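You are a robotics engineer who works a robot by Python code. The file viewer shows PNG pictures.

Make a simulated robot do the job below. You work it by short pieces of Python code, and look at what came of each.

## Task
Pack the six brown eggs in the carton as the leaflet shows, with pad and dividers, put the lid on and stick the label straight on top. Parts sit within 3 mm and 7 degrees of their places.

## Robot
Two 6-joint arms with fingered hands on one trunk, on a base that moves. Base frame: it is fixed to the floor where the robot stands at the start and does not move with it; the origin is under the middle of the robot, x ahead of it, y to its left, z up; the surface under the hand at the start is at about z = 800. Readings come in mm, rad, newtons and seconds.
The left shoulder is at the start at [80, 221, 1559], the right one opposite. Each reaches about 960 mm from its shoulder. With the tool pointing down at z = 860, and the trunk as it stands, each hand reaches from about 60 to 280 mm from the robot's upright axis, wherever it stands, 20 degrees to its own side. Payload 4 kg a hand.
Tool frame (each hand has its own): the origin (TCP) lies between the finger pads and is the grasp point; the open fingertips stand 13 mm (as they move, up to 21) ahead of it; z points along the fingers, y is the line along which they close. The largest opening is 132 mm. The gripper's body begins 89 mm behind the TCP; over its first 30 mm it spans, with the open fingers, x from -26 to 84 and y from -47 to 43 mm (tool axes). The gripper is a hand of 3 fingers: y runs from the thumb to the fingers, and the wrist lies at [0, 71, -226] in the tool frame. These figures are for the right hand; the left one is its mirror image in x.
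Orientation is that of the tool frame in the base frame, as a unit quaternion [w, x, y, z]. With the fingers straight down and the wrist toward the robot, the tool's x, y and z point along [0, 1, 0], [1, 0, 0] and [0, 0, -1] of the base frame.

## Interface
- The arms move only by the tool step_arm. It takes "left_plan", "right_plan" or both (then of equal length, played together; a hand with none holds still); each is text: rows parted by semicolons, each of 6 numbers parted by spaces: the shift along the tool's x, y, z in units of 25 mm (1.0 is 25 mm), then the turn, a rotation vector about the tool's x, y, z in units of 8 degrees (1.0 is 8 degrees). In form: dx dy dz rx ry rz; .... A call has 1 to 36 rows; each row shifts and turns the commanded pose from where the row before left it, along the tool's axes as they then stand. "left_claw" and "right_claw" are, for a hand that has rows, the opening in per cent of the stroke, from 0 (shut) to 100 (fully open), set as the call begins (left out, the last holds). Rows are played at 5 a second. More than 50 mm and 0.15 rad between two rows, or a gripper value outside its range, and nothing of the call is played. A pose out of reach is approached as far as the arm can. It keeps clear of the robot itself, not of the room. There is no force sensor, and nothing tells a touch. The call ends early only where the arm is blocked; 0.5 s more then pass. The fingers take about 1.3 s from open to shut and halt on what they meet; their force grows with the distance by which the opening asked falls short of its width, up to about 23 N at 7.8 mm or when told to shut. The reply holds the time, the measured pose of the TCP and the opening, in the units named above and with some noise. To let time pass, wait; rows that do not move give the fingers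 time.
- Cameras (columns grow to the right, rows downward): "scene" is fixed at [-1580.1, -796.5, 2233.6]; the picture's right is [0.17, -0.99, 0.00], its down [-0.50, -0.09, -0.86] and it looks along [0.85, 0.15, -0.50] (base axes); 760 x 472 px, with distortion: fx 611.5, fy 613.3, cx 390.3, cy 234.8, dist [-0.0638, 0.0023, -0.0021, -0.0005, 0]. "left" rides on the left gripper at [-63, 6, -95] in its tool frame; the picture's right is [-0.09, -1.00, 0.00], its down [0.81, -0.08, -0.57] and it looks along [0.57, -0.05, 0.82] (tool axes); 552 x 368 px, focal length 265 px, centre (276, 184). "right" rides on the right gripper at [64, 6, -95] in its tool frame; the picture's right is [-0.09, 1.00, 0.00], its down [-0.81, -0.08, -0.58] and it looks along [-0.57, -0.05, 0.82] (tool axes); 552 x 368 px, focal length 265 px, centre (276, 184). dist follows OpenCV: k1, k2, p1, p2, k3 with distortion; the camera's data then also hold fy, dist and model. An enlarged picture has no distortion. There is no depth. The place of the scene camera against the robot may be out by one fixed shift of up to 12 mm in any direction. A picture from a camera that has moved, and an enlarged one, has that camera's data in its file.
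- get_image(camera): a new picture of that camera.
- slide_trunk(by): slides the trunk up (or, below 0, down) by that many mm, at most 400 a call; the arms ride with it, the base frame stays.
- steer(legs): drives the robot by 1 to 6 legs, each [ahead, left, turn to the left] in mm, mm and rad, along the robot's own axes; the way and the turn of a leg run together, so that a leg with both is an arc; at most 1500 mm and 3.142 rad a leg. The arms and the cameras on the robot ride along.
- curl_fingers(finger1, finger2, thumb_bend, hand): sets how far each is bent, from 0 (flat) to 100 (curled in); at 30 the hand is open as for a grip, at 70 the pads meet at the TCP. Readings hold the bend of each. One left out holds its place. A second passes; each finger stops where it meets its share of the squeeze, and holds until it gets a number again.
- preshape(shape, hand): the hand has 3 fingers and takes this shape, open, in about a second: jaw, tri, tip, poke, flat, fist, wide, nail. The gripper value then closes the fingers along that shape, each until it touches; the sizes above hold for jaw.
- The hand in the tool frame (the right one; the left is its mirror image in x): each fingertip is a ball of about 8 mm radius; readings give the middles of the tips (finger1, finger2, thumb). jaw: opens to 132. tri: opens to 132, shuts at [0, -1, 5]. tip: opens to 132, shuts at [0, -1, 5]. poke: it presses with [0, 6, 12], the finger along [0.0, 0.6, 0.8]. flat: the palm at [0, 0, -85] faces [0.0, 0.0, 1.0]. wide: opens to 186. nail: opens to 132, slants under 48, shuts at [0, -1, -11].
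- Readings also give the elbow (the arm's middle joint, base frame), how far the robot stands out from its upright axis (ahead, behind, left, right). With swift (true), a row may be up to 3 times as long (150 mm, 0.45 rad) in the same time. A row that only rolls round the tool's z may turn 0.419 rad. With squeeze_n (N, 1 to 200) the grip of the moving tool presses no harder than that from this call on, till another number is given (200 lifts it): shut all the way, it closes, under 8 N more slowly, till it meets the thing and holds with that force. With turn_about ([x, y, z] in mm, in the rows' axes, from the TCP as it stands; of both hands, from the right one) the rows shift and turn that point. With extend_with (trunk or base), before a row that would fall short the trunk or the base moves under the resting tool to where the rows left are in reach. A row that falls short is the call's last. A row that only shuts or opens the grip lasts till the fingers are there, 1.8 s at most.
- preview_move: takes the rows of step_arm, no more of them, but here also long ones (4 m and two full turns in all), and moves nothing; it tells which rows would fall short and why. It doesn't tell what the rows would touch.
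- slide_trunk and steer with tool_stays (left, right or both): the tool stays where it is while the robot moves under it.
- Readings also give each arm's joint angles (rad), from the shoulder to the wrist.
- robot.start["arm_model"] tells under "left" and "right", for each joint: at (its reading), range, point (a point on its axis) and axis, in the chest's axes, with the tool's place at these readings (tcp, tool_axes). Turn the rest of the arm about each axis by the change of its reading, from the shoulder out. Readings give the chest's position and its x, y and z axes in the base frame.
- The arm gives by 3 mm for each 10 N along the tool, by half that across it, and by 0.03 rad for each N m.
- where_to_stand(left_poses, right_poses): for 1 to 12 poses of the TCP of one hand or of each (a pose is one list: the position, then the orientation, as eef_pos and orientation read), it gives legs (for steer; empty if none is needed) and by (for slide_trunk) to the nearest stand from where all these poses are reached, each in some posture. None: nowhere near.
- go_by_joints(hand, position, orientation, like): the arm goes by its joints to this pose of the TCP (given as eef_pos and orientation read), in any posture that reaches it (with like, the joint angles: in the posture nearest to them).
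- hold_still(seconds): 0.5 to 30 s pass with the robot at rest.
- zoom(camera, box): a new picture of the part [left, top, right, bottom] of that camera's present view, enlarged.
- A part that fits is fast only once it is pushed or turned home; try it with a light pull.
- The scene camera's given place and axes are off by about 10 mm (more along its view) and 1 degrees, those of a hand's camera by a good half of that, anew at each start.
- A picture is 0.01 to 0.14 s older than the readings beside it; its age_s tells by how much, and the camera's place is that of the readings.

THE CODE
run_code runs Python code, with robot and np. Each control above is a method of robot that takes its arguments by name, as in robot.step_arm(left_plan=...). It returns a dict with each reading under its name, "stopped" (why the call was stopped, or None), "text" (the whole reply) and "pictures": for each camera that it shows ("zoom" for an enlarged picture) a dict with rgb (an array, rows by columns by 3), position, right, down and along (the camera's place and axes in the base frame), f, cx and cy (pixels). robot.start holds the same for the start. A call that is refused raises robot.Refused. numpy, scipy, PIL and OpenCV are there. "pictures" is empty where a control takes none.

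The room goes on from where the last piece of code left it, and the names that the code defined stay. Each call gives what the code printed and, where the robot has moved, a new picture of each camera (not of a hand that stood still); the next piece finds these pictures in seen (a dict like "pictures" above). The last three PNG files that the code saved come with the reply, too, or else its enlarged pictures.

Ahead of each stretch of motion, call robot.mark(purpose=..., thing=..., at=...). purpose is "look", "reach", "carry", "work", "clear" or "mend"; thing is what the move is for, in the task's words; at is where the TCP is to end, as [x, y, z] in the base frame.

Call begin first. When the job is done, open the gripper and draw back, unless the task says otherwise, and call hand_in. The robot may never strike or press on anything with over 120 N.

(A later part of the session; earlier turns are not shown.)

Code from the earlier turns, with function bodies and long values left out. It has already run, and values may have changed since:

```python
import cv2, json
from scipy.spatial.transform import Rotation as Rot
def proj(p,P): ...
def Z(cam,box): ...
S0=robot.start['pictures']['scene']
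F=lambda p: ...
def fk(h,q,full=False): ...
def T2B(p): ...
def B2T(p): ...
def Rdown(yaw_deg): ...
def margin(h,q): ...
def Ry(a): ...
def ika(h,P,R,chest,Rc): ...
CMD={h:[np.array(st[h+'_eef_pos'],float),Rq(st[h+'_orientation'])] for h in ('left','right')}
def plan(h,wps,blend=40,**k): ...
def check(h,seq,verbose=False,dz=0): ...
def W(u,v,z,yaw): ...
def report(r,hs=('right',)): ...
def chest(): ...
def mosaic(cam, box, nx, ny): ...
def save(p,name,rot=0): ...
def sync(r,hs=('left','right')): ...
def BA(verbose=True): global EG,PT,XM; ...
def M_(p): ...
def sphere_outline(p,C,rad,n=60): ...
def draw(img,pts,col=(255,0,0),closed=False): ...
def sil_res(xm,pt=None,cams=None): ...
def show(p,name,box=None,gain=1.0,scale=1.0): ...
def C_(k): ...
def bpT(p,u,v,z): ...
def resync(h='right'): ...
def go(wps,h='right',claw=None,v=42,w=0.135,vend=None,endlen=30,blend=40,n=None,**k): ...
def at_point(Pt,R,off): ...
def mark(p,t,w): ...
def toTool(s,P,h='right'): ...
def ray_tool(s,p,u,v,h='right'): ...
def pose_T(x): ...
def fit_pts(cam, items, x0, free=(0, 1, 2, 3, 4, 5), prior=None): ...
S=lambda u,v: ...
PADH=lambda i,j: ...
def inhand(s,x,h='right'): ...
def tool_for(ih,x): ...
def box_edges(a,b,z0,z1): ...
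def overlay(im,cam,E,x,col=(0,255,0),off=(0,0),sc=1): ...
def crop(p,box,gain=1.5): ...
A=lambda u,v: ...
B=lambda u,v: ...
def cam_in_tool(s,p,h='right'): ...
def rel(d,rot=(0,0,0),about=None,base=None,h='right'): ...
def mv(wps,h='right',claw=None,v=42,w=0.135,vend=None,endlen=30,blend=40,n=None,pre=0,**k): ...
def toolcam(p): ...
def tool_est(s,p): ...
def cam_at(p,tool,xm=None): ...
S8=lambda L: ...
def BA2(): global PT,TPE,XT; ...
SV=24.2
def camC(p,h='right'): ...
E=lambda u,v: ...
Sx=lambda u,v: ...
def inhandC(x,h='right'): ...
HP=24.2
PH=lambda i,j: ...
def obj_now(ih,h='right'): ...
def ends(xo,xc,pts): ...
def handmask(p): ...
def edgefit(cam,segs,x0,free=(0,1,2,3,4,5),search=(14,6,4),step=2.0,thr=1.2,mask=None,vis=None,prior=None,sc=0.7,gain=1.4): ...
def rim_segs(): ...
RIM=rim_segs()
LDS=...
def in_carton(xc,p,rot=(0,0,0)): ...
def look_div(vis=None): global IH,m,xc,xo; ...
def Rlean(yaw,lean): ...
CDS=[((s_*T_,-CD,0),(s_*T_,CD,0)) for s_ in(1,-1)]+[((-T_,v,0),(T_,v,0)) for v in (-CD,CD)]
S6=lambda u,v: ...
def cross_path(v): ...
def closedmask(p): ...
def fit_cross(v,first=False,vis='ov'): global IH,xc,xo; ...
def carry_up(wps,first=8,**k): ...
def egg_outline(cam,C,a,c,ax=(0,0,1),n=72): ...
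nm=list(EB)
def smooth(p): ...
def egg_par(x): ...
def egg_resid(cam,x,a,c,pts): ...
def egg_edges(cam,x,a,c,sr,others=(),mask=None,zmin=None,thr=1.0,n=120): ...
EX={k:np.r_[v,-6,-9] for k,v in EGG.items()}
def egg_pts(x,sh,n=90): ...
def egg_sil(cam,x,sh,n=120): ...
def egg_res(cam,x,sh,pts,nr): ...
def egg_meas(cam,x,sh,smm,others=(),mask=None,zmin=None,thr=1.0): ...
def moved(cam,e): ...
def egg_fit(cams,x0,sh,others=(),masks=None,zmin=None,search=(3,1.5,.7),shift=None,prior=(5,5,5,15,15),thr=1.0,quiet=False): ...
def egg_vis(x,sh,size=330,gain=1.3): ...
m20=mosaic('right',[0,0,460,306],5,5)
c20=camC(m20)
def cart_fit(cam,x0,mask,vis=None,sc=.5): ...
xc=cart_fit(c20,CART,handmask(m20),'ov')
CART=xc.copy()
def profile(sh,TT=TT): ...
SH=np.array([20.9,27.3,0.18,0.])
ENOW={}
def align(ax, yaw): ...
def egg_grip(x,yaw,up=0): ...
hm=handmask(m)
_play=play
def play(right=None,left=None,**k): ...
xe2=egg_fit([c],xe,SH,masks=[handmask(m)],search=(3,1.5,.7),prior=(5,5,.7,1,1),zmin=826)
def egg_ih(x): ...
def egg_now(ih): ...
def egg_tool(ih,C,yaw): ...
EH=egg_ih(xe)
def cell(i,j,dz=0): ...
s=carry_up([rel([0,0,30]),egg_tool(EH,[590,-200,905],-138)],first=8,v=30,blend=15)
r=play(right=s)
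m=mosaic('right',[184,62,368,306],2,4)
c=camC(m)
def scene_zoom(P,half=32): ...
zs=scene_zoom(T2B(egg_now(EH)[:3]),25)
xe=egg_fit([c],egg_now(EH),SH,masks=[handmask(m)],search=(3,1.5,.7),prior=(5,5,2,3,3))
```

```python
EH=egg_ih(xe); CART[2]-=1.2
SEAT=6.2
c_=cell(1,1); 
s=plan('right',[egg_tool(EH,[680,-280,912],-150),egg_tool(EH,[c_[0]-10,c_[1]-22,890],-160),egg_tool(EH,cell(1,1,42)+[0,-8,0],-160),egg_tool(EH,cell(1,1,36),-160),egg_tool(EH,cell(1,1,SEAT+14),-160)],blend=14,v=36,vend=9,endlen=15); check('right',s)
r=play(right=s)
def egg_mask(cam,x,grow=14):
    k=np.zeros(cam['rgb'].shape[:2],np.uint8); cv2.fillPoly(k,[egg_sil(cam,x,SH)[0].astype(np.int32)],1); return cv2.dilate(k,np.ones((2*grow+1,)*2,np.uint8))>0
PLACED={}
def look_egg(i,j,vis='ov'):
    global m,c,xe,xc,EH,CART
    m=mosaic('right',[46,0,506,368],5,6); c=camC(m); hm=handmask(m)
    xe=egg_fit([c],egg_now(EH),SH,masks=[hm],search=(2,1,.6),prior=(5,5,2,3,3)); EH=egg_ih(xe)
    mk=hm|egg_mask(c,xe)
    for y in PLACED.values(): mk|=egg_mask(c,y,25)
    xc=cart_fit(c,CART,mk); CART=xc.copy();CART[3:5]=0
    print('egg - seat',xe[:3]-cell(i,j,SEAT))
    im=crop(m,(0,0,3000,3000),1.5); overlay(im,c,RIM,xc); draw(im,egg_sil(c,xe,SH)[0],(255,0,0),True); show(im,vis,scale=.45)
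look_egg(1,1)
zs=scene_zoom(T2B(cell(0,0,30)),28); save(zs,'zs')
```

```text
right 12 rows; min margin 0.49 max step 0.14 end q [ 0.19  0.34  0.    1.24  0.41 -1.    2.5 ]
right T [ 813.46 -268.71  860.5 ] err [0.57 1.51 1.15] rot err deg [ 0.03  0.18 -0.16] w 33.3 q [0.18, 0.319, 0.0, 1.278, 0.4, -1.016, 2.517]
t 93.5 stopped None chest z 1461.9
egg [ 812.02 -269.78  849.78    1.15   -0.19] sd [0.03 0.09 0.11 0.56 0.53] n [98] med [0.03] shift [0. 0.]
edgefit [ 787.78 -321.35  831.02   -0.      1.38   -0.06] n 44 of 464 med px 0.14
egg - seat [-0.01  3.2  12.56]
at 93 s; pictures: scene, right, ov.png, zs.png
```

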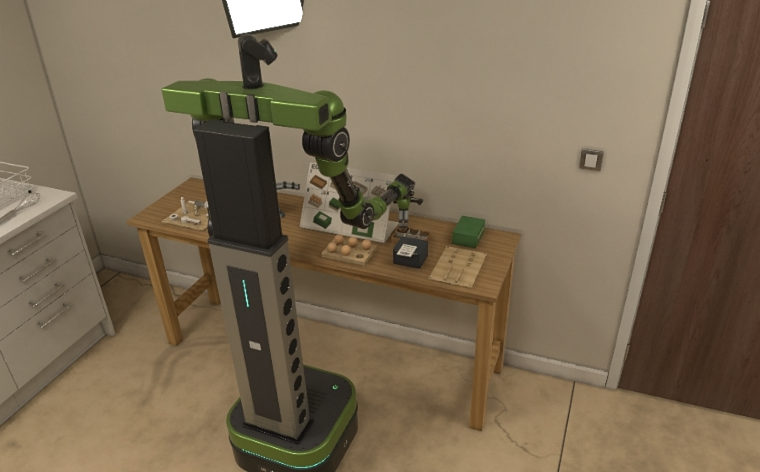

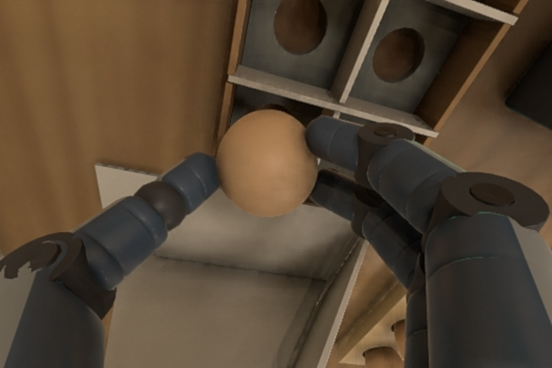

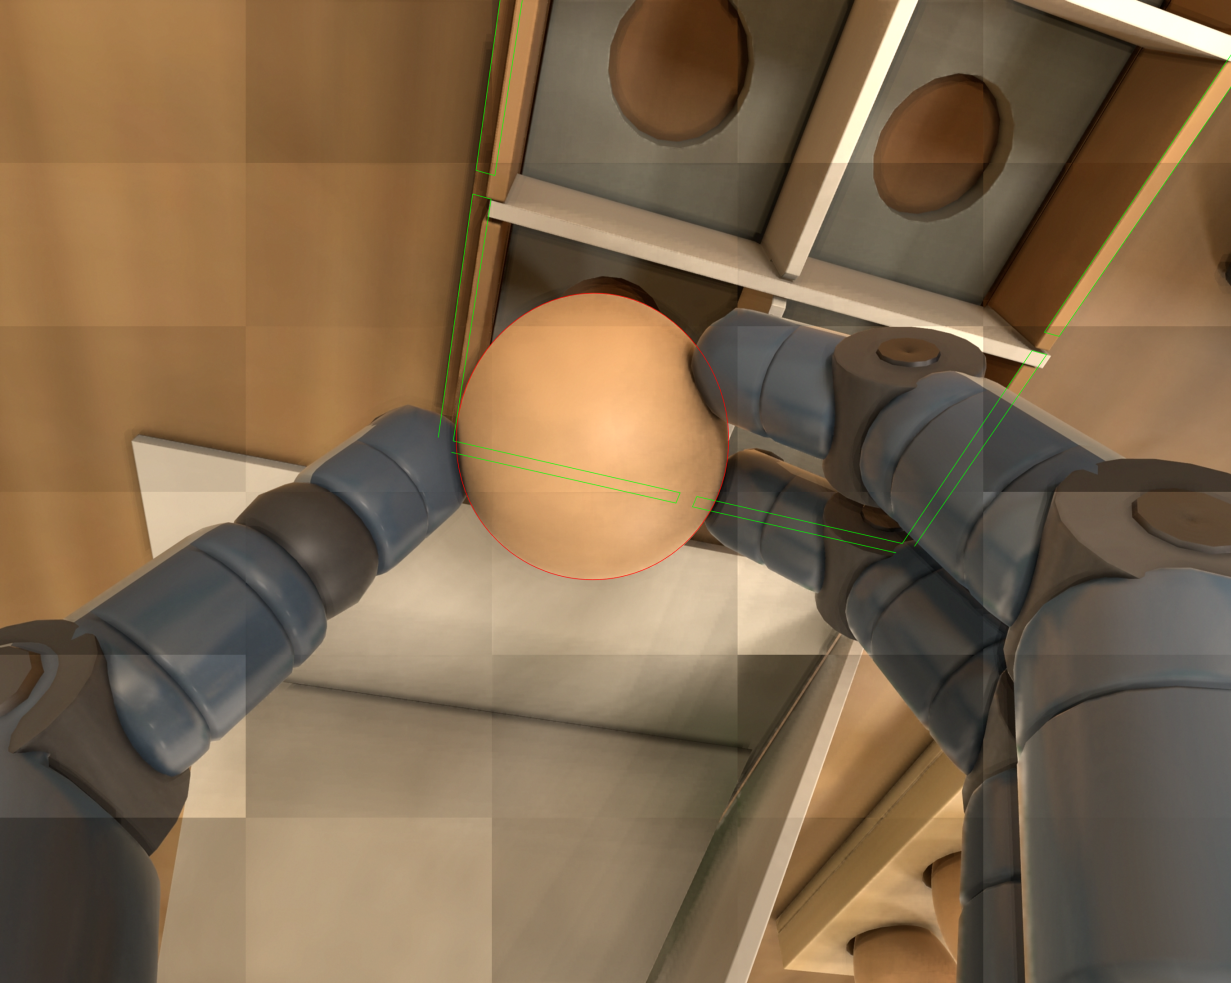

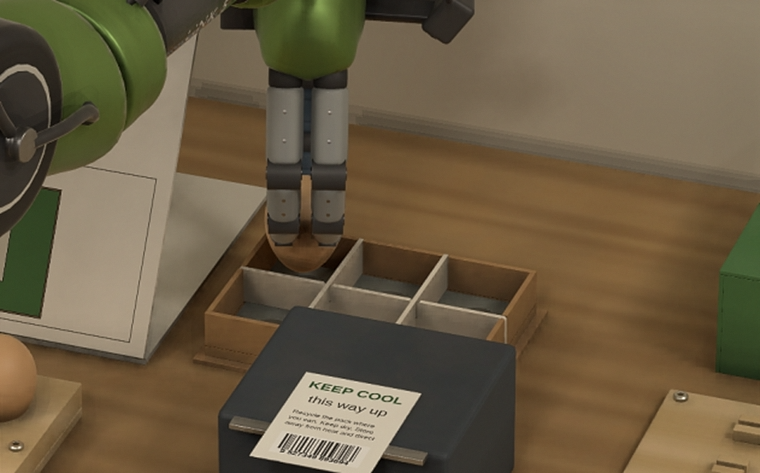

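```python
x20=np.array([787.04,-318.11,831.09,-0.12,0.17,-0.51]); hm20=handmask(m20)
def rel_to(xc,x):
    Pc,Rc=pose_T(xc);P,R=pose_T(x);return Rc.T@(P-Pc),Rc.T@R
def tf(segs,PR): return [(PR[0]+PR[1]@np.array(a,float),PR[0]+PR[1]@np.array(b,float)) for a,b in segs]
HOLES=[((HP*i+11.9*np.cos(a),2*HP*j+11.9*np.sin(a),0),(HP*i+11.9*np.cos(a+.315),2*HP*j+11.9*np.sin(a+.315),0)) for i in(1,-1) for j in(-1,0,1) for a in np.arange(0,6.2,.314)]
xp=edgefit(c20,HOLES,in_carton(x20,[0,0,-20.5]),mask=hm20,search=(10,5,3),free=(0,1,2,5)); PADR=rel_to(x20,xp); print('pad',PADR[0])
xl=edgefit(c20,LDS[:6],in_carton(x20,[-.3,0,0]),mask=hm20,search=(8,4,3),free=(0,5)); LR=rel_to(x20,xl); print('long',LR[0])
GRID=RIM+tf(HOLES,PADR)+tf(LDS[:6],LR)
for v in (SV,-SV):
    xx=edgefit(c20,CDS[:2],in_carton(x20,[-.7,v,0],(0,0,90)),mask=hm20,search=(8,4,3),free=(1,5)); XR=rel_to(x20,xx); print('cross',XR[0]); GRID+=tf(CDS[:2],XR)
def cart_fit(cam,x0,mask,vis=None,sc=.5):
    import io,contextlib
    best=None
    for du in (0,-2,2):
      for dv in (0,-2,2):
        with contextlib.redirect_stdout(io.StringIO()) as o: x=edgefit(cam,GRID,np.array(x0)+[du,dv,0,0,0,0],mask=mask,search=(14,6,3),free=(0,1,2,5),prior=[9,9,1.5,.3,.3,2],step=4)
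        n=int(o.getvalue().split(' n ')[1].split()[0])
        if best is None or n>best[0]: best=(n,x)
    return edgefit(cam,GRID,best[1],mask=mask,search=(4,3),prior=[9,9,1.5,.1,.1,2],vis=vis,sc=sc)
CART=np.array([787,-318.1,829.9,0,0,-.5])
def look_egg(i,j,vis='ov',new=True):
    global m,c,xe,xc,EH,CART
    if new: m=mosaic('right',[46,0,506,306],5,5)
    c=camC(m); hm=handmask(m)
    xe=egg_fit([c],egg_now(EH),SH,masks=[hm],search=(2,1,.6),prior=(5,5,2,3,3)); EH=egg_ih(xe)
    mk=hm|egg_mask(c,xe)
    for y in PLACED.values(): mk|=egg_mask(c,y,25)
    xc=cart_fit(c,CART,mk); CART=xc.copy();CART[3:5]=0
    print('egg - seat',xe[:3]-cell(i,j,SEAT))
    im=crop(m,(0,0,3000,1500),1.5); overlay(im,c,GRID,xc); draw(im,egg_sil(c,xe,SH)[0],(255,0,0),True); show(im,vis,scale=.45)
look_egg(1,1,new=False)
```

```text
edgefit [ 787.04 -318.23  810.68   -0.12    0.17   -0.63] n 142 of 240 med px 0.33
pad [  0.06  -0.08 -20.41]
edgefit [ 786.59 -318.11  831.09   -0.12    0.17   -0.52] n 120 of 134 med px 0.06
long [-0.45 -0.   -0.  ]
edgefit [ 786.56 -293.93  831.04    0.04    0.23   89.19] n 56 of 100 med px 0.15
cross [-0.7  24.17 -0.  ]
edgefit [ 786.12 -341.76  831.14    0.04    0.23   89.45] n 61 of 100 med px 0.09
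cross [ -0.7  -23.65   0.  ]
egg [ 812.02 -269.79  849.79    1.27   -0.2 ] sd [0.03 0.09 0.11 0.54 0.53] n [103] med [0.03] shift [-0. -0.]
edgefit [ 785.73 -317.82  829.64    0.05   -0.06   -0.09] n 240 of 1038 med px 0.25
egg - seat [ 2.02 -0.32 13.95]
at 93 s; pictures: ov.png
```

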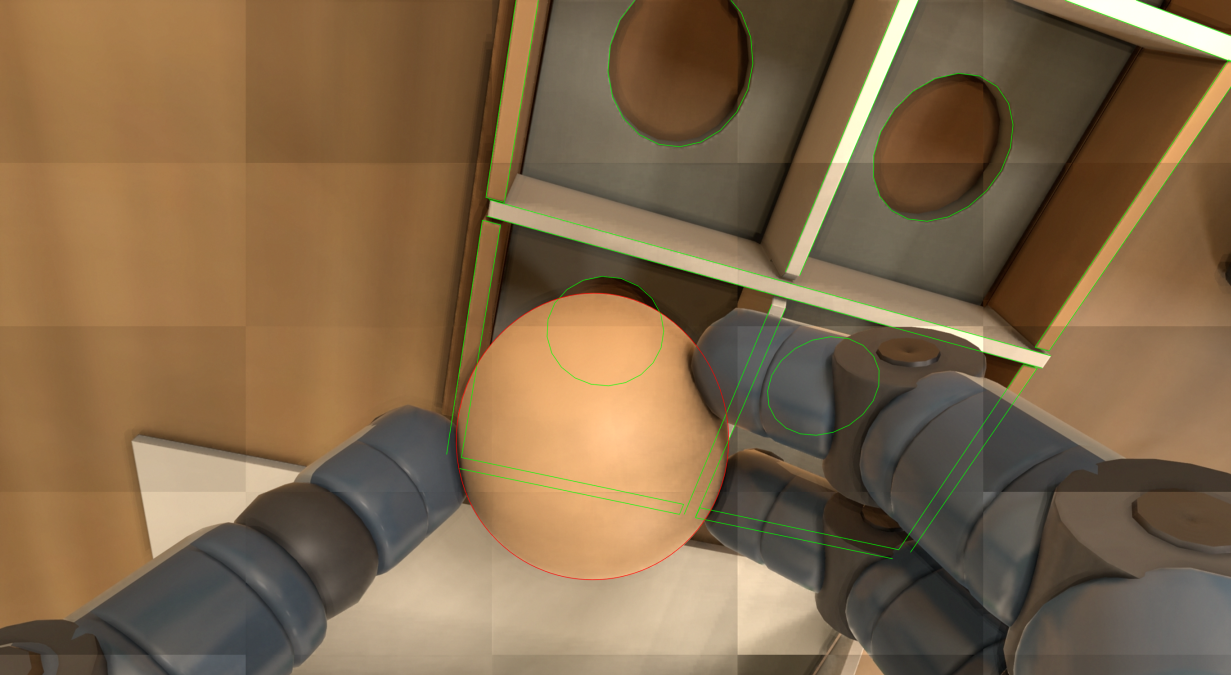

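```python
def seat_path(i,j,frac=0.6,dz=0.0):
    tilt=np.array([xe[4],-xe[3],0])*frac; d=cell(i,j,SEAT+dz)-xe[:3]
    w2=rel(d,tilt,about=xe[:3]); w1=rel([0,0,-d[2]*.6],base=w2); return plan('right',[w1,w2],v=5,vend=3,endlen=3,blend=2)
r=play(right=seat_path(1,1)); print(r['right_fingertips'])
look_egg(1,1); zs=scene_zoom(T2B(cell(0,0,30)),28); save(zs,'zs')
```

```text
right T [ 811.32 -268.23  847.7 ] err [0.58 1.65 2.29] rot err deg [ 0.   -0.03 -0.26] w 33.3 q [0.182, 0.307, 0.0, 1.251, 0.415, -0.969, 2.491]
t 94.9 stopped None chest z 1461.9
[[12.4, 23.9, 5.1], [-12.2, 25.4, 5.6], [-0.3, -25.8, 4.7]]
egg [ 810.01 -269.54  835.94    0.69   -0.45] sd [0.03 0.09 0.11 0.57 0.57] n [97] med [0.03] shift [-0. -0.]
edgefit [ 785.57 -317.38  829.17    0.14    0.1    -0.08] n 202 of 1038 med px 0.27
egg - seat [ 0.18 -0.53  0.57]
at 95 s; pictures: scene, right, ov.png, zs.png
```

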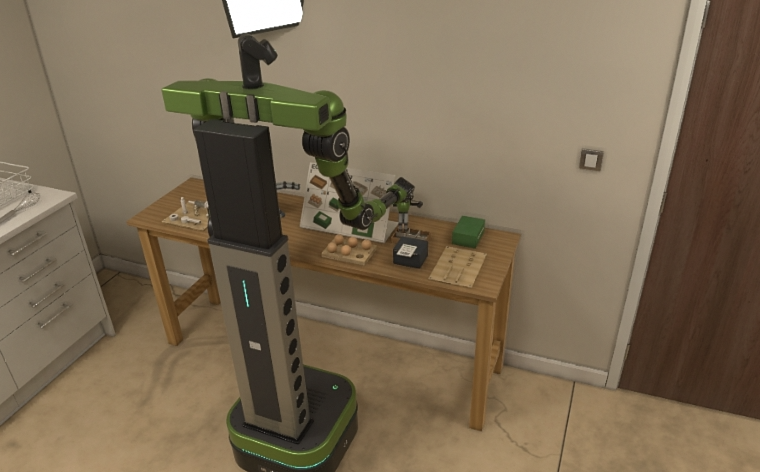

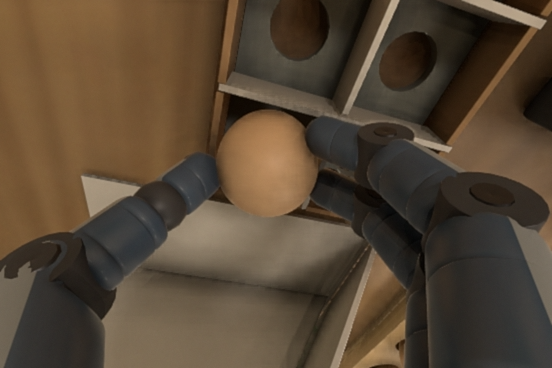

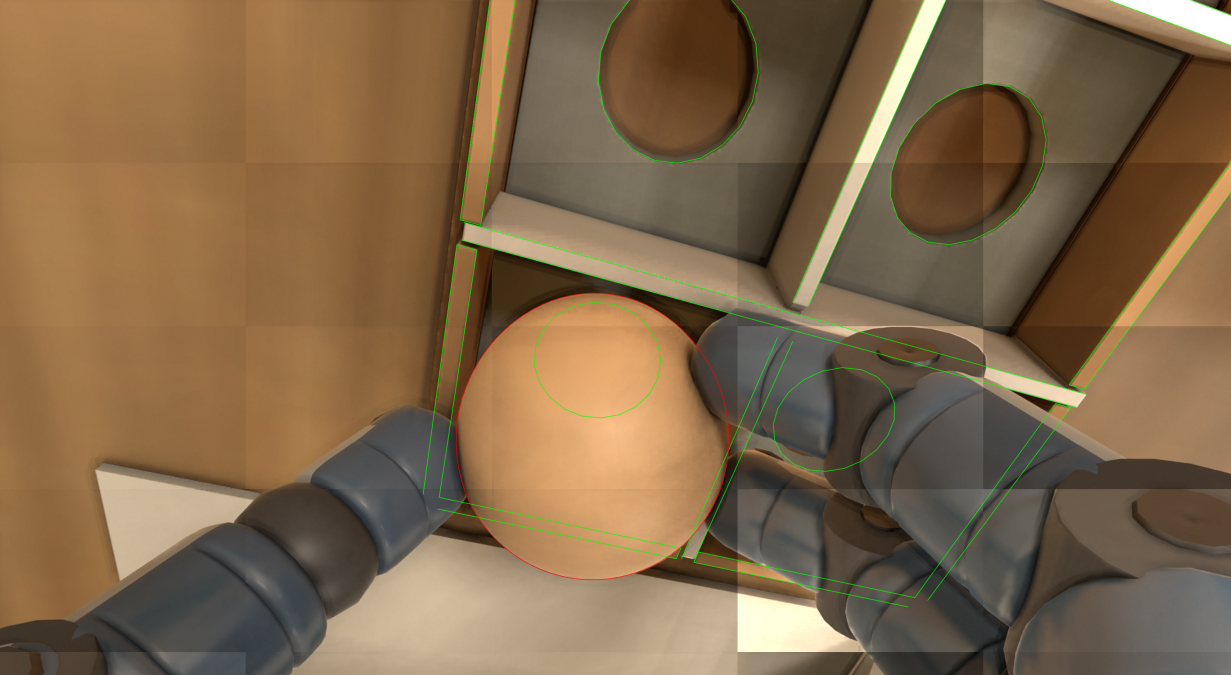

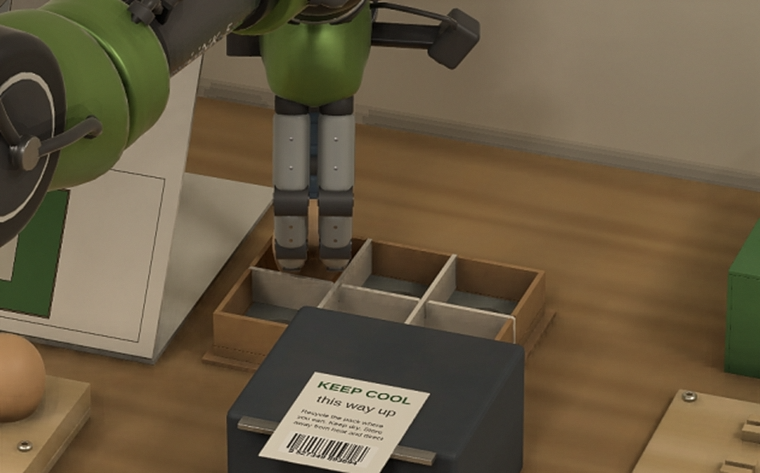

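```python
mark('clear','egg',rel([0,0,45]))
r=play(right=[tuple(CMD['right'])],right_claw=35); print(r['right_fingertips'])
def settled(i,j,vis='ov'):
    m=mosaic('right',[184,62,368,306],2,4); c=camC(m)
    x=egg_fit([c],xe,SH,masks=[handmask(m)],search=(4,2,1,.6),prior=(5,5,1,8,8)); print('settled - seat',x[:3]-cell(i,j,SEAT),'tilt',x[3:]); show(egg_vis(x,SH,500),vis); PLACED[(i,j)]=x
settled(1,1)
```

```text
right T [ 811.25 -268.35  847.9 ] err [0.5  1.54 2.49] rot err deg [ 0.   -0.03 -0.26] w 44.5 q [0.182, 0.307, 0.0, 1.253, 0.415, -0.969, 2.491]
t 96.0 stopped None chest z 1461.9
[[11.6, 30.3, 4.4], [-12.1, 30.6, 4.7], [-0.1, -32.1, 4.9]]
egg [ 809.14 -268.66  833.39  -20.46   19.76] sd [0.08 0.18 0.21 0.65 0.75] n [64] med [0.13] shift [-0.  0.]
settled - seat [-0.7   0.35 -1.98] tilt [-20.46  19.76]
at 96 s; pictures: scene, right, ov.png
```

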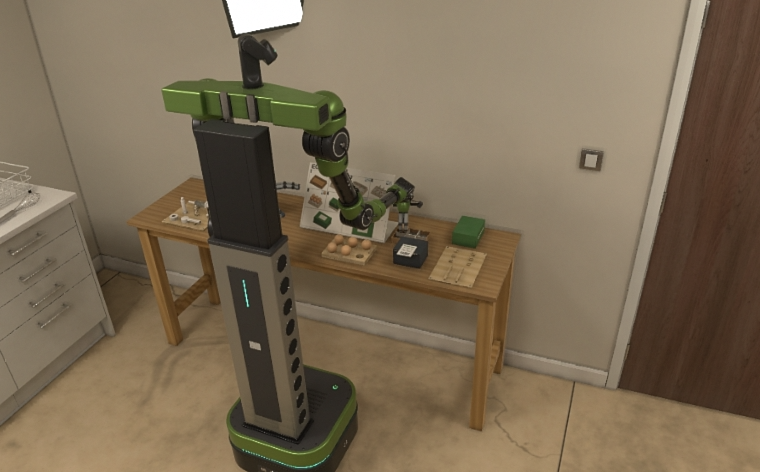

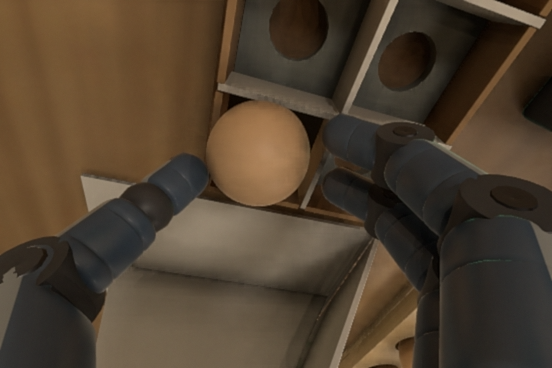

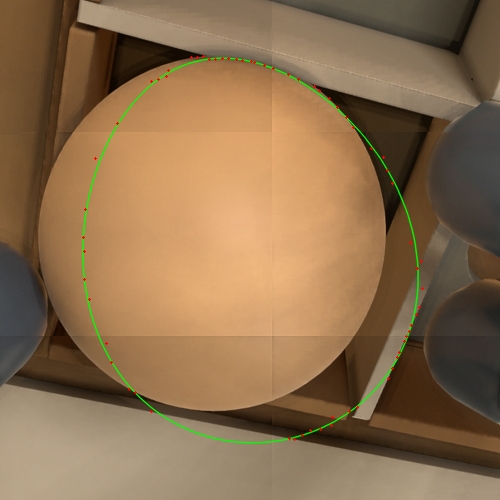

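```python
def egg_search(cams,x0,masks,prior=(5,5,1,8,8),offs=(0,-2.7,2.7),k=2.2,**kw):
    best=None
    for du in offs:
        for dv in offs:
            x=egg_fit(cams,np.array(x0)+[du,dv,0,du*k,dv*k],SH,masks=masks,search=(2.5,1,.6),prior=prior,quiet=True,**kw)
            n=sum(int((np.abs(egg_res(cm,x,SH,*q))<.12).sum()) for cm,q in zip(egg_fit.cams,egg_fit.E) if len(q[0]))
            if best is None or n>best[0]: best=(n,x)
    return egg_fit(cams,best[1],SH,masks=masks,search=(.8,.6),prior=prior,**kw)
def settled(i,j,vis='ov'):
    m=mosaic('right',[184,62,368,306],2,4); c=camC(m); mk=handmask(m)
    x=egg_search([c],np.r_[cell(i,j,SEAT),0,0],[mk]); print('settled - seat',x[:3]-cell(i,j,SEAT),'tilt',x[3:]); show(egg_vis(x,SH,500),vis); PLACED[(i,j)]=x
settled(1,1)
zs=scene_zoom(T2B(cell(0,0,30)),28); save(zs,'zs')
```

```text
egg [ 814.38 -272.43  834.26    9.07   -7.67] sd [0.03 0.06 0.1  0.99 1.16] n [114] med [0.05] shift [0. 0.]
settled - seat [ 4.55 -3.42 -1.1 ] tilt [ 9.07 -7.67]
at 96 s; pictures: ov.png, zs.png
```

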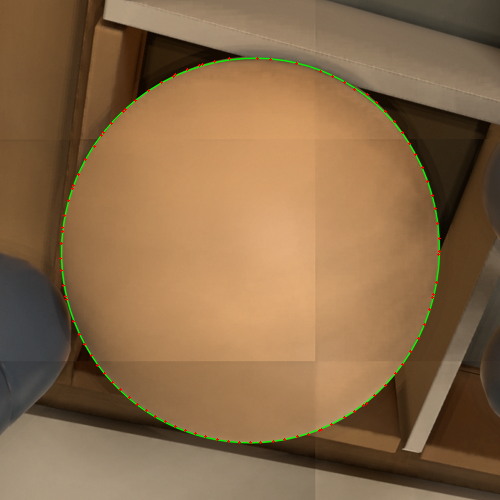

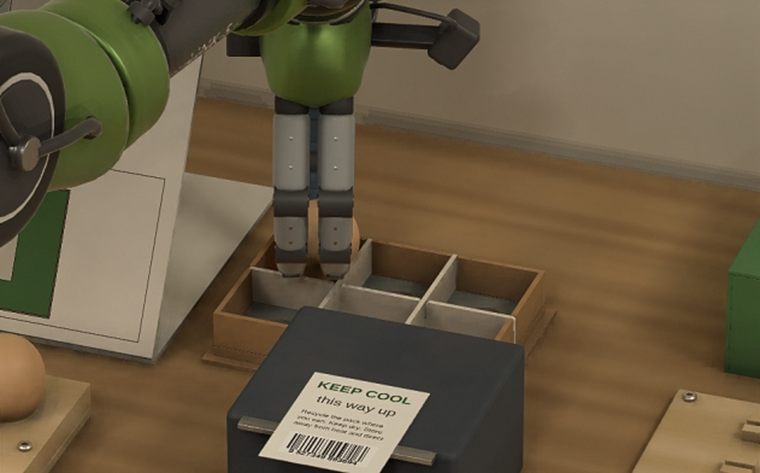

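```python
m=mosaic('right',[46,0,506,306],5,5); c=camC(m); x=PLACED[(1,1)]
xc=cart_fit(c,CART,handmask(m)|egg_mask(c,x),'ov',.5); CART=xc.copy();CART[3:5]=0
print(x[:3]-cell(1,1,SEAT))
zl2=mosaic('left',[240,180,332,272],2,3); save(zl2,'leaf',-105)
```

```text
edgefit [ 785.91 -317.17  829.1     0.08    0.12   -0.09] n 179 of 1038 med px 0.22
[ 4.19 -3.62 -1.04]
at 96 s; pictures: ov.png, leaf.png
```

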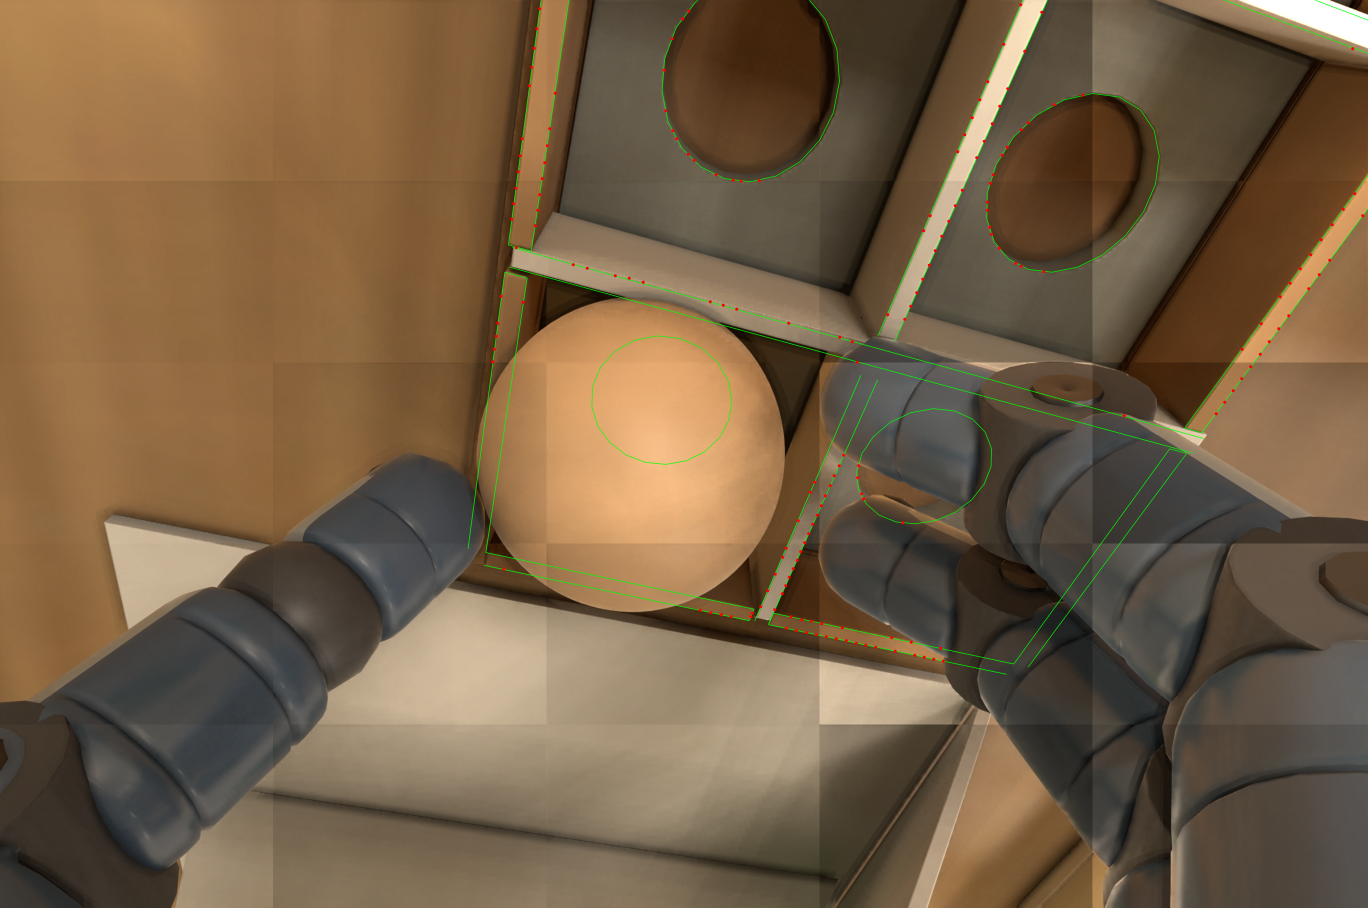

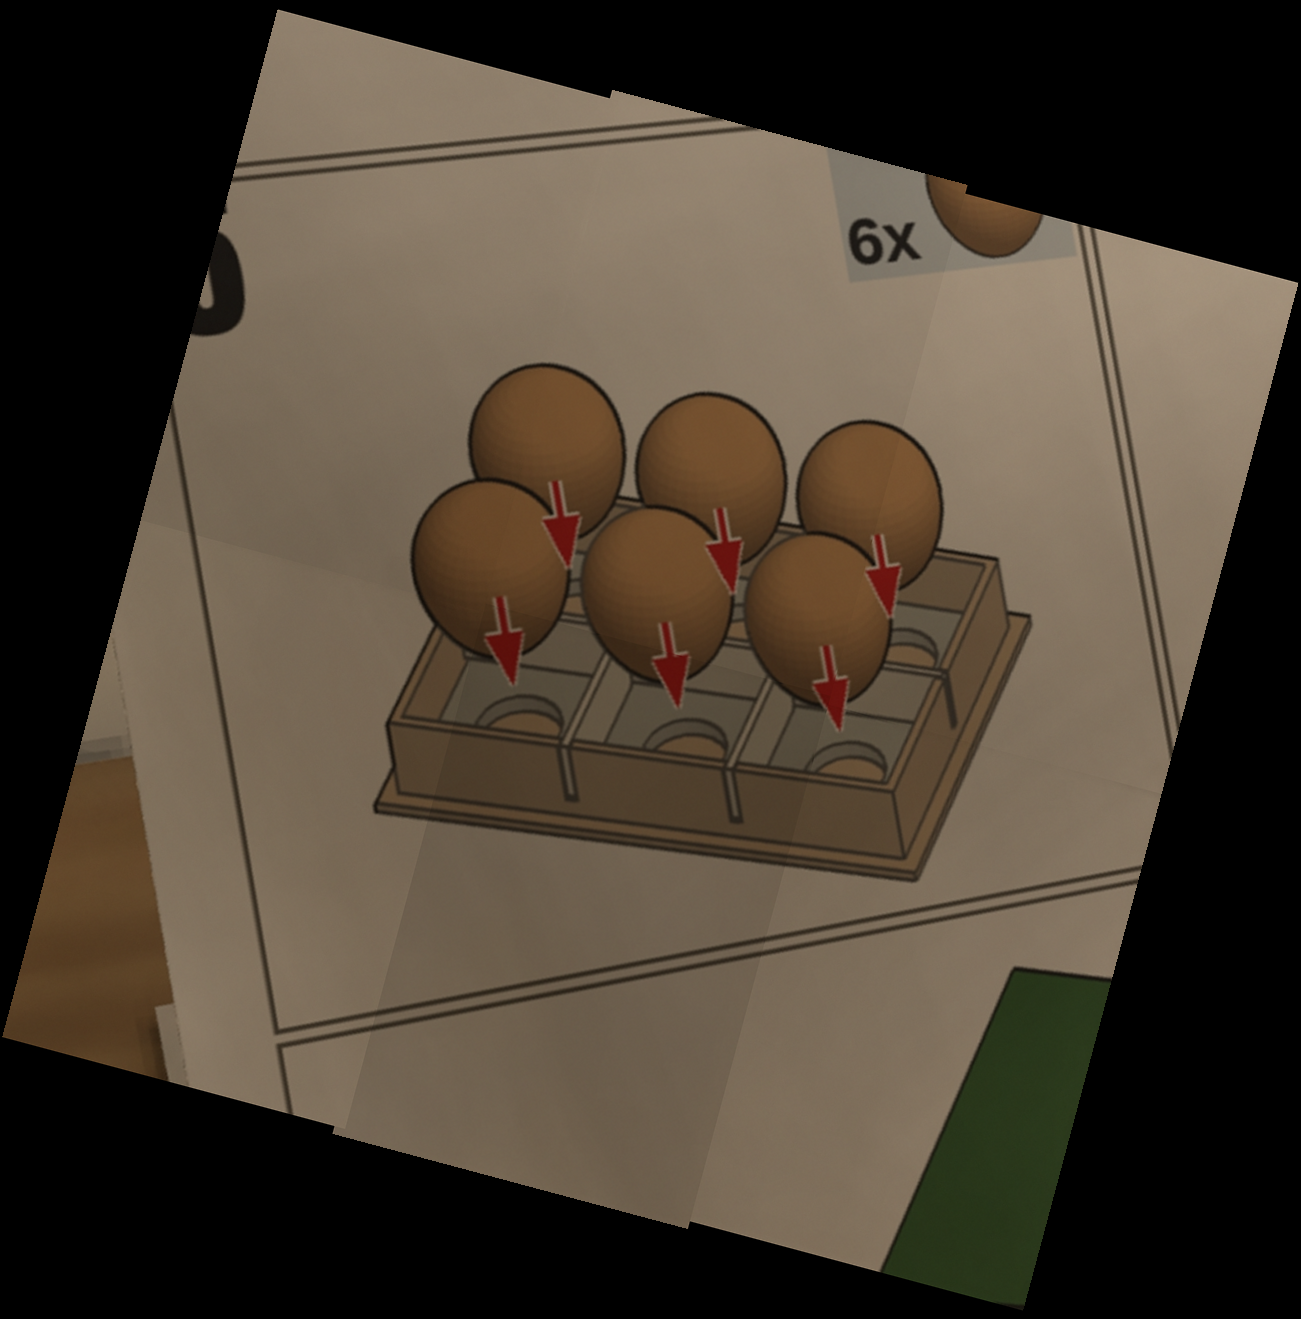

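```python
x=PLACED[(1,1)]; SEAT=5.3
w=egg_grip(x,-160,up=2.5)
mark('mend','egg',w)
r=mv([w],v=4,w=0.06)
m=mosaic('right',[184,62,368,306],2,4); c=camC(m)
xe=egg_fit([c],x,SH,masks=[handmask(m)],search=(2,1,.6),prior=(5,5,1,3,3))
r=play(right=[tuple(CMD['right'])],right_claw=0,squeeze_n=6); print(r['right_fingertips'])
EH=egg_ih(xe); PLACED.pop((1,1)); look_egg(1,1)
```

```text
right 5 rows; min margin 0.52 max step 0.07 end q [ 0.23  0.48  0.    0.98  0.5  -1.07  2.48]
right T [ 816.12 -273.28  848.2 ] err [-0.76  0.52  2.16] rot err deg [ 0.19 -0.21 -0.39] w 44.5 q [0.227, 0.457, 0.0, 1.035, 0.497, -1.089, 2.494]
t 97.6 stopped None chest z 1461.9
egg [ 814.81 -271.53  834.15    9.48   -4.63] sd [0.04 0.08 0.08 0.49 0.67] n [109] med [0.05] shift [0. 0.]
right T [ 816.21 -273.26  848.  ] err [-0.66  0.54  1.96] rot err deg [-0.07 -0.21 -0.3 ] w 31.9 q [0.227, 0.457, 0.0, 1.035, 0.497, -1.089, 2.494]
t 98.8 stopped None chest z 1461.8
[[11.7, 24.3, 5.9], [-12.2, 25.9, 4.9], [0.6, -24.1, 3.5]]
egg [ 813.52 -271.98  834.26    7.22   -7.65] sd [0.05 0.12 0.12 0.73 0.73] n [81] med [0.04] shift [-0. -0.]
edgefit [ 786.43 -316.61  829.23    0.08    0.19    0.01] n 157 of 1038 med px 0.29
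egg - seat [ 2.9  -3.78 -0.27]
at 99 s; pictures: scene, right, ov.png
```

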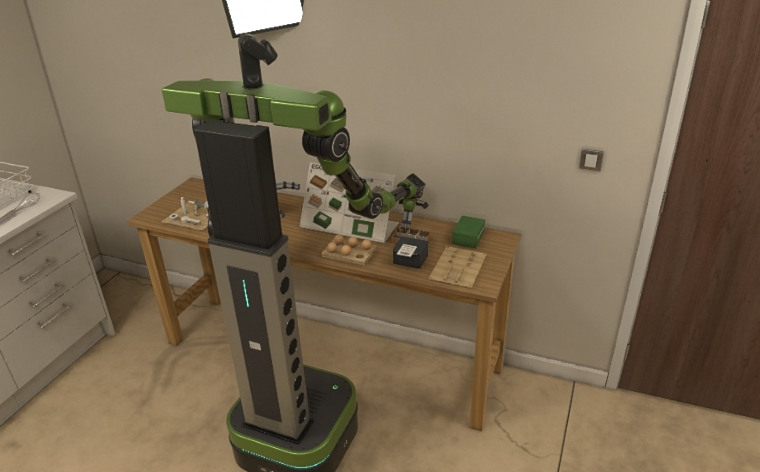

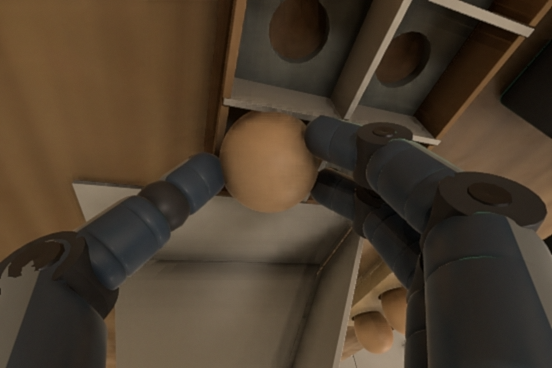

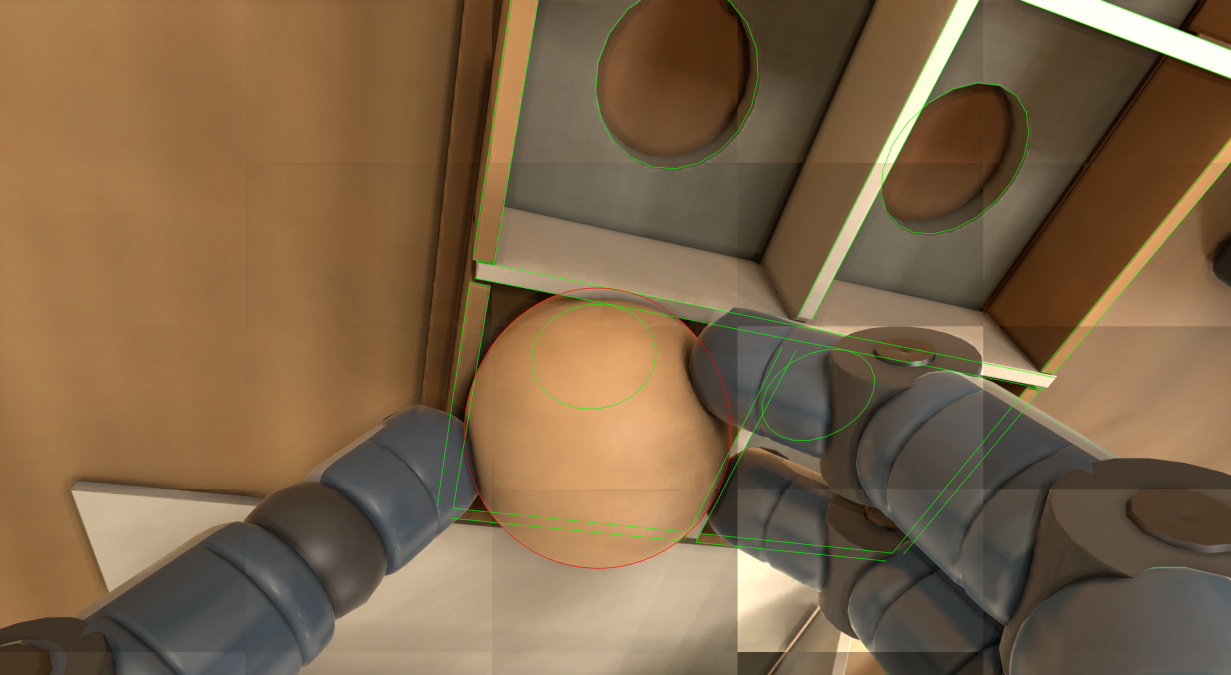

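```python
def seat_move(i,j,tip,tilt,dz,cur_tilt=None):
    ct=xe[3:] if cur_tilt is None else np.array(cur_tilt); dt=np.array(tilt)-ct
    d=cell(i,j,SEAT+dz)+np.r_[np.array(tip)+31*np.tan(np.radians(tilt)),0]-xe[:3]
    return rel(d,[-dt[1],dt[0],0],about=xe[:3])
w2=seat_move(1,1,(1.5,-1.5),(1.2,-1.2),-0.4,(7.0,-6.6)); w1=rel([0,0,1.6],base=w2)
s=plan('right',[w1],v=2,w=0.04)+[rel([0,0,0.8],base=w2),w2]
r=play(right=s); look_egg(1,1)
```

```text
right T [ 814.33 -270.48  849.5 ] err [-0.58  0.56  3.19] rot err deg [ 0.41  0.06 -0.21] w 31.0 q [0.192, 0.363, 0.0, 1.182, 0.426, -1.018, 2.503]
t 101.2 stopped None chest z 1461.9
egg [ 812.78 -270.32  834.11    1.16   -1.55] sd [0.04 0.1  0.12 0.56 0.58] n [98] med [0.03] shift [0. 0.]
edgefit [ 786.66 -316.99  828.78   -0.03   -0.01   -0.09] n 178 of 1038 med px 0.41
egg - seat [ 1.84 -1.7   0.03]
at 101 s; pictures: scene, right, ov.png
```

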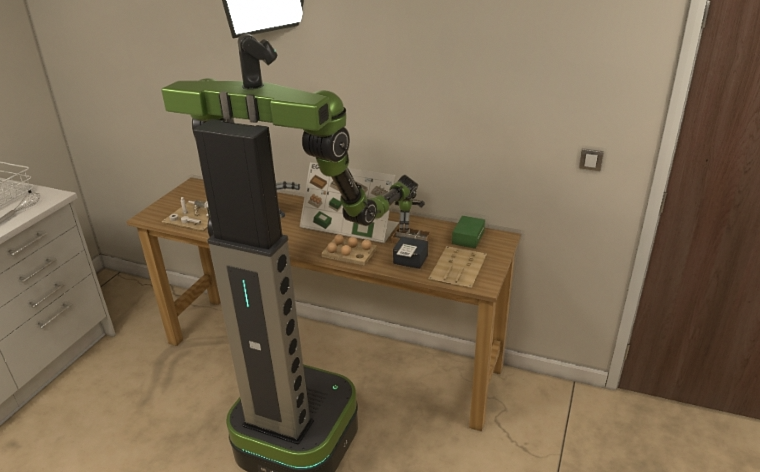

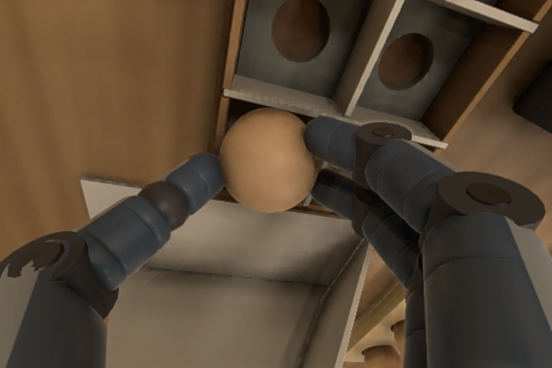

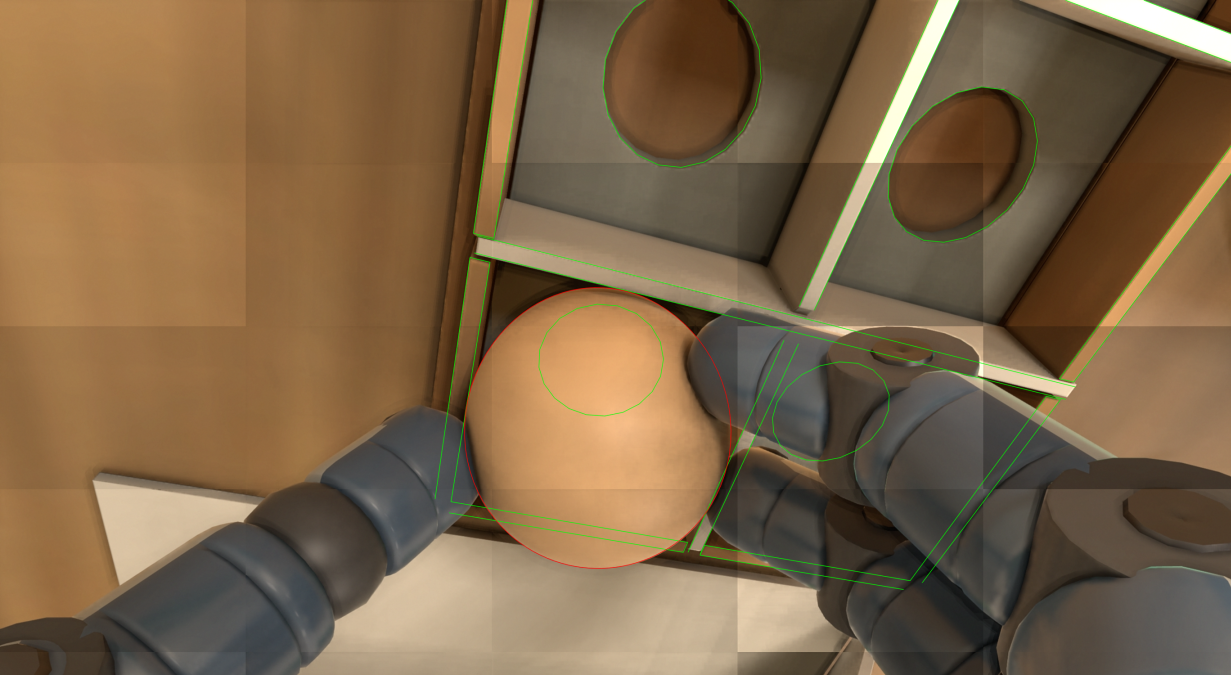

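```python
r=play(right=[rel([0.45,-0.65,-0.2]),rel([0.45,-0.65,-0.7])])
mark('clear','egg',rel([0,0,45]))
r=play(right=[tuple(CMD['right'])],right_claw=35); print(r['right_fingertips'])
def settled(i,j,vis='ov'):
    global CART,m,c
    m=mosaic('right',[46,0,506,306],5,5); c=camC(m); mk=handmask(m)
    x=egg_search([c],np.r_[cell(i,j,SEAT),0,0],[mk]); v=egg_vis(x,SH,500); PLACED[(i,j)]=x
    for y in PLACED.values(): mk=mk|egg_mask(c,y,20)
    xc=cart_fit(c,CART,mk); CART=xc.copy();CART[3:5]=0
    d=x[:3]-cell(i,j,SEAT); print('settled - seat',d,'tilt',x[3:],'tip',d[:2]-31*np.tan(np.radians(x[3:]))); show(v,vis)
settled(1,1)
```

```text
right T [ 814.66 -272.14  847.5 ] err [-0.7  -0.46  1.89] rot err deg [ 0.41  0.06 -0.21] w 31.6 q [0.194, 0.367, 0.0, 1.176, 0.428, -1.016, 2.501]
t 101.7 stopped None chest z 1461.9
right T [ 813.9  -271.38  846.5 ] err [-1.46  0.31  0.89] rot err deg [ 0.31  0.11 -0.2 ] w 46.3 q [0.194, 0.365, 0.0, 1.173, 0.429, -1.012, 2.498]
t 102.9 stopped None chest z 1461.8
[[12.0, 30.9, 4.5], [-11.6, 30.6, 4.6], [-0.2, -31.2, 4.0]]
egg [ 814.74 -272.25  835.7     3.42  -10.88] sd [0.03 0.07 0.1  1.14 1.19] n [114] med [0.06] shift [-0. -0.]
edgefit [ 787.07 -316.91  830.36   -0.05   -0.06   -0.16] n 181 of 1038 med px 0.29
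settled - seat [ 3.33 -3.68  0.04] tilt [  3.42 -10.88] tip [1.48 2.28]
at 103 s; pictures: scene, right, ov.png
```

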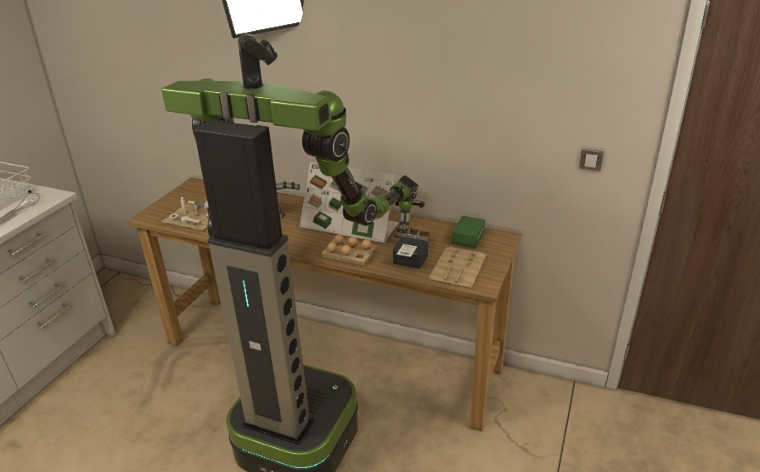

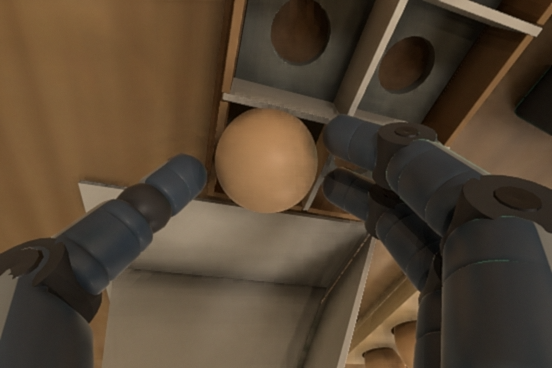

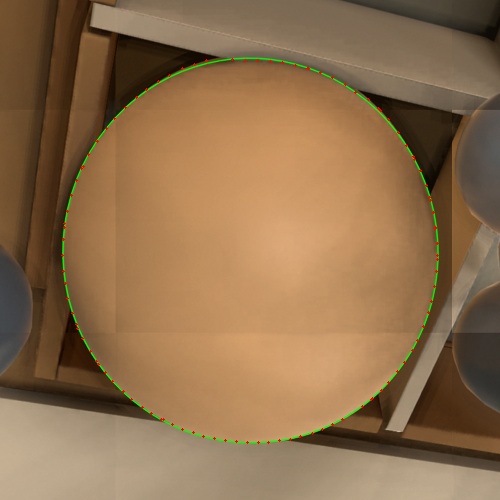

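```python
cA_=c; mkA=handmask(m)
r=mv([rel([0,0,30]),W(775,-310,905,-150)],blend=12,v=35)
m=mosaic('right',[46,62,368,306],4,4); c=camC(m); hm=handmask(m)
zs=scene_zoom(T2B(cell(0,0,20)),24); save(zs,'zs')
x=egg_fit([cA_,c,F(zs)],np.r_[PLACED[(1,1)][:3],3,-4],SH,masks=[mkA,hm,None],shift=[.01,1.5,3],search=(3,1.5,.7),prior=(3,3,1,8,8),zmin=CART[2]-6); show(egg_vis(x,SH,450),'ov')
```

```text
right 5 rows; min margin 0.50 max step 0.11 end q [ 0.3   0.26  0.    1.48  0.52 -1.26  2.29]
right T [ 775.42 -310.25  906.9 ] err [ 0.42 -0.25  1.9 ] rot err deg [0.15 0.06 0.04] w 46.4 q [0.295, 0.251, 0.0, 1.504, 0.513, -1.271, 2.297]
t 104.4 stopped None chest z 1461.9
egg [ 814.72 -272.18  835.55    2.62   -9.55] sd [0.03 0.05 0.08 0.59 0.65] n [107, 74, 59] med [0.05, 0.06, 0.04] shift [ 0.   -0.   -1.12 -0.27  1.14 -0.61]
at 104 s; pictures: scene, right, zs.png, ov.png
```

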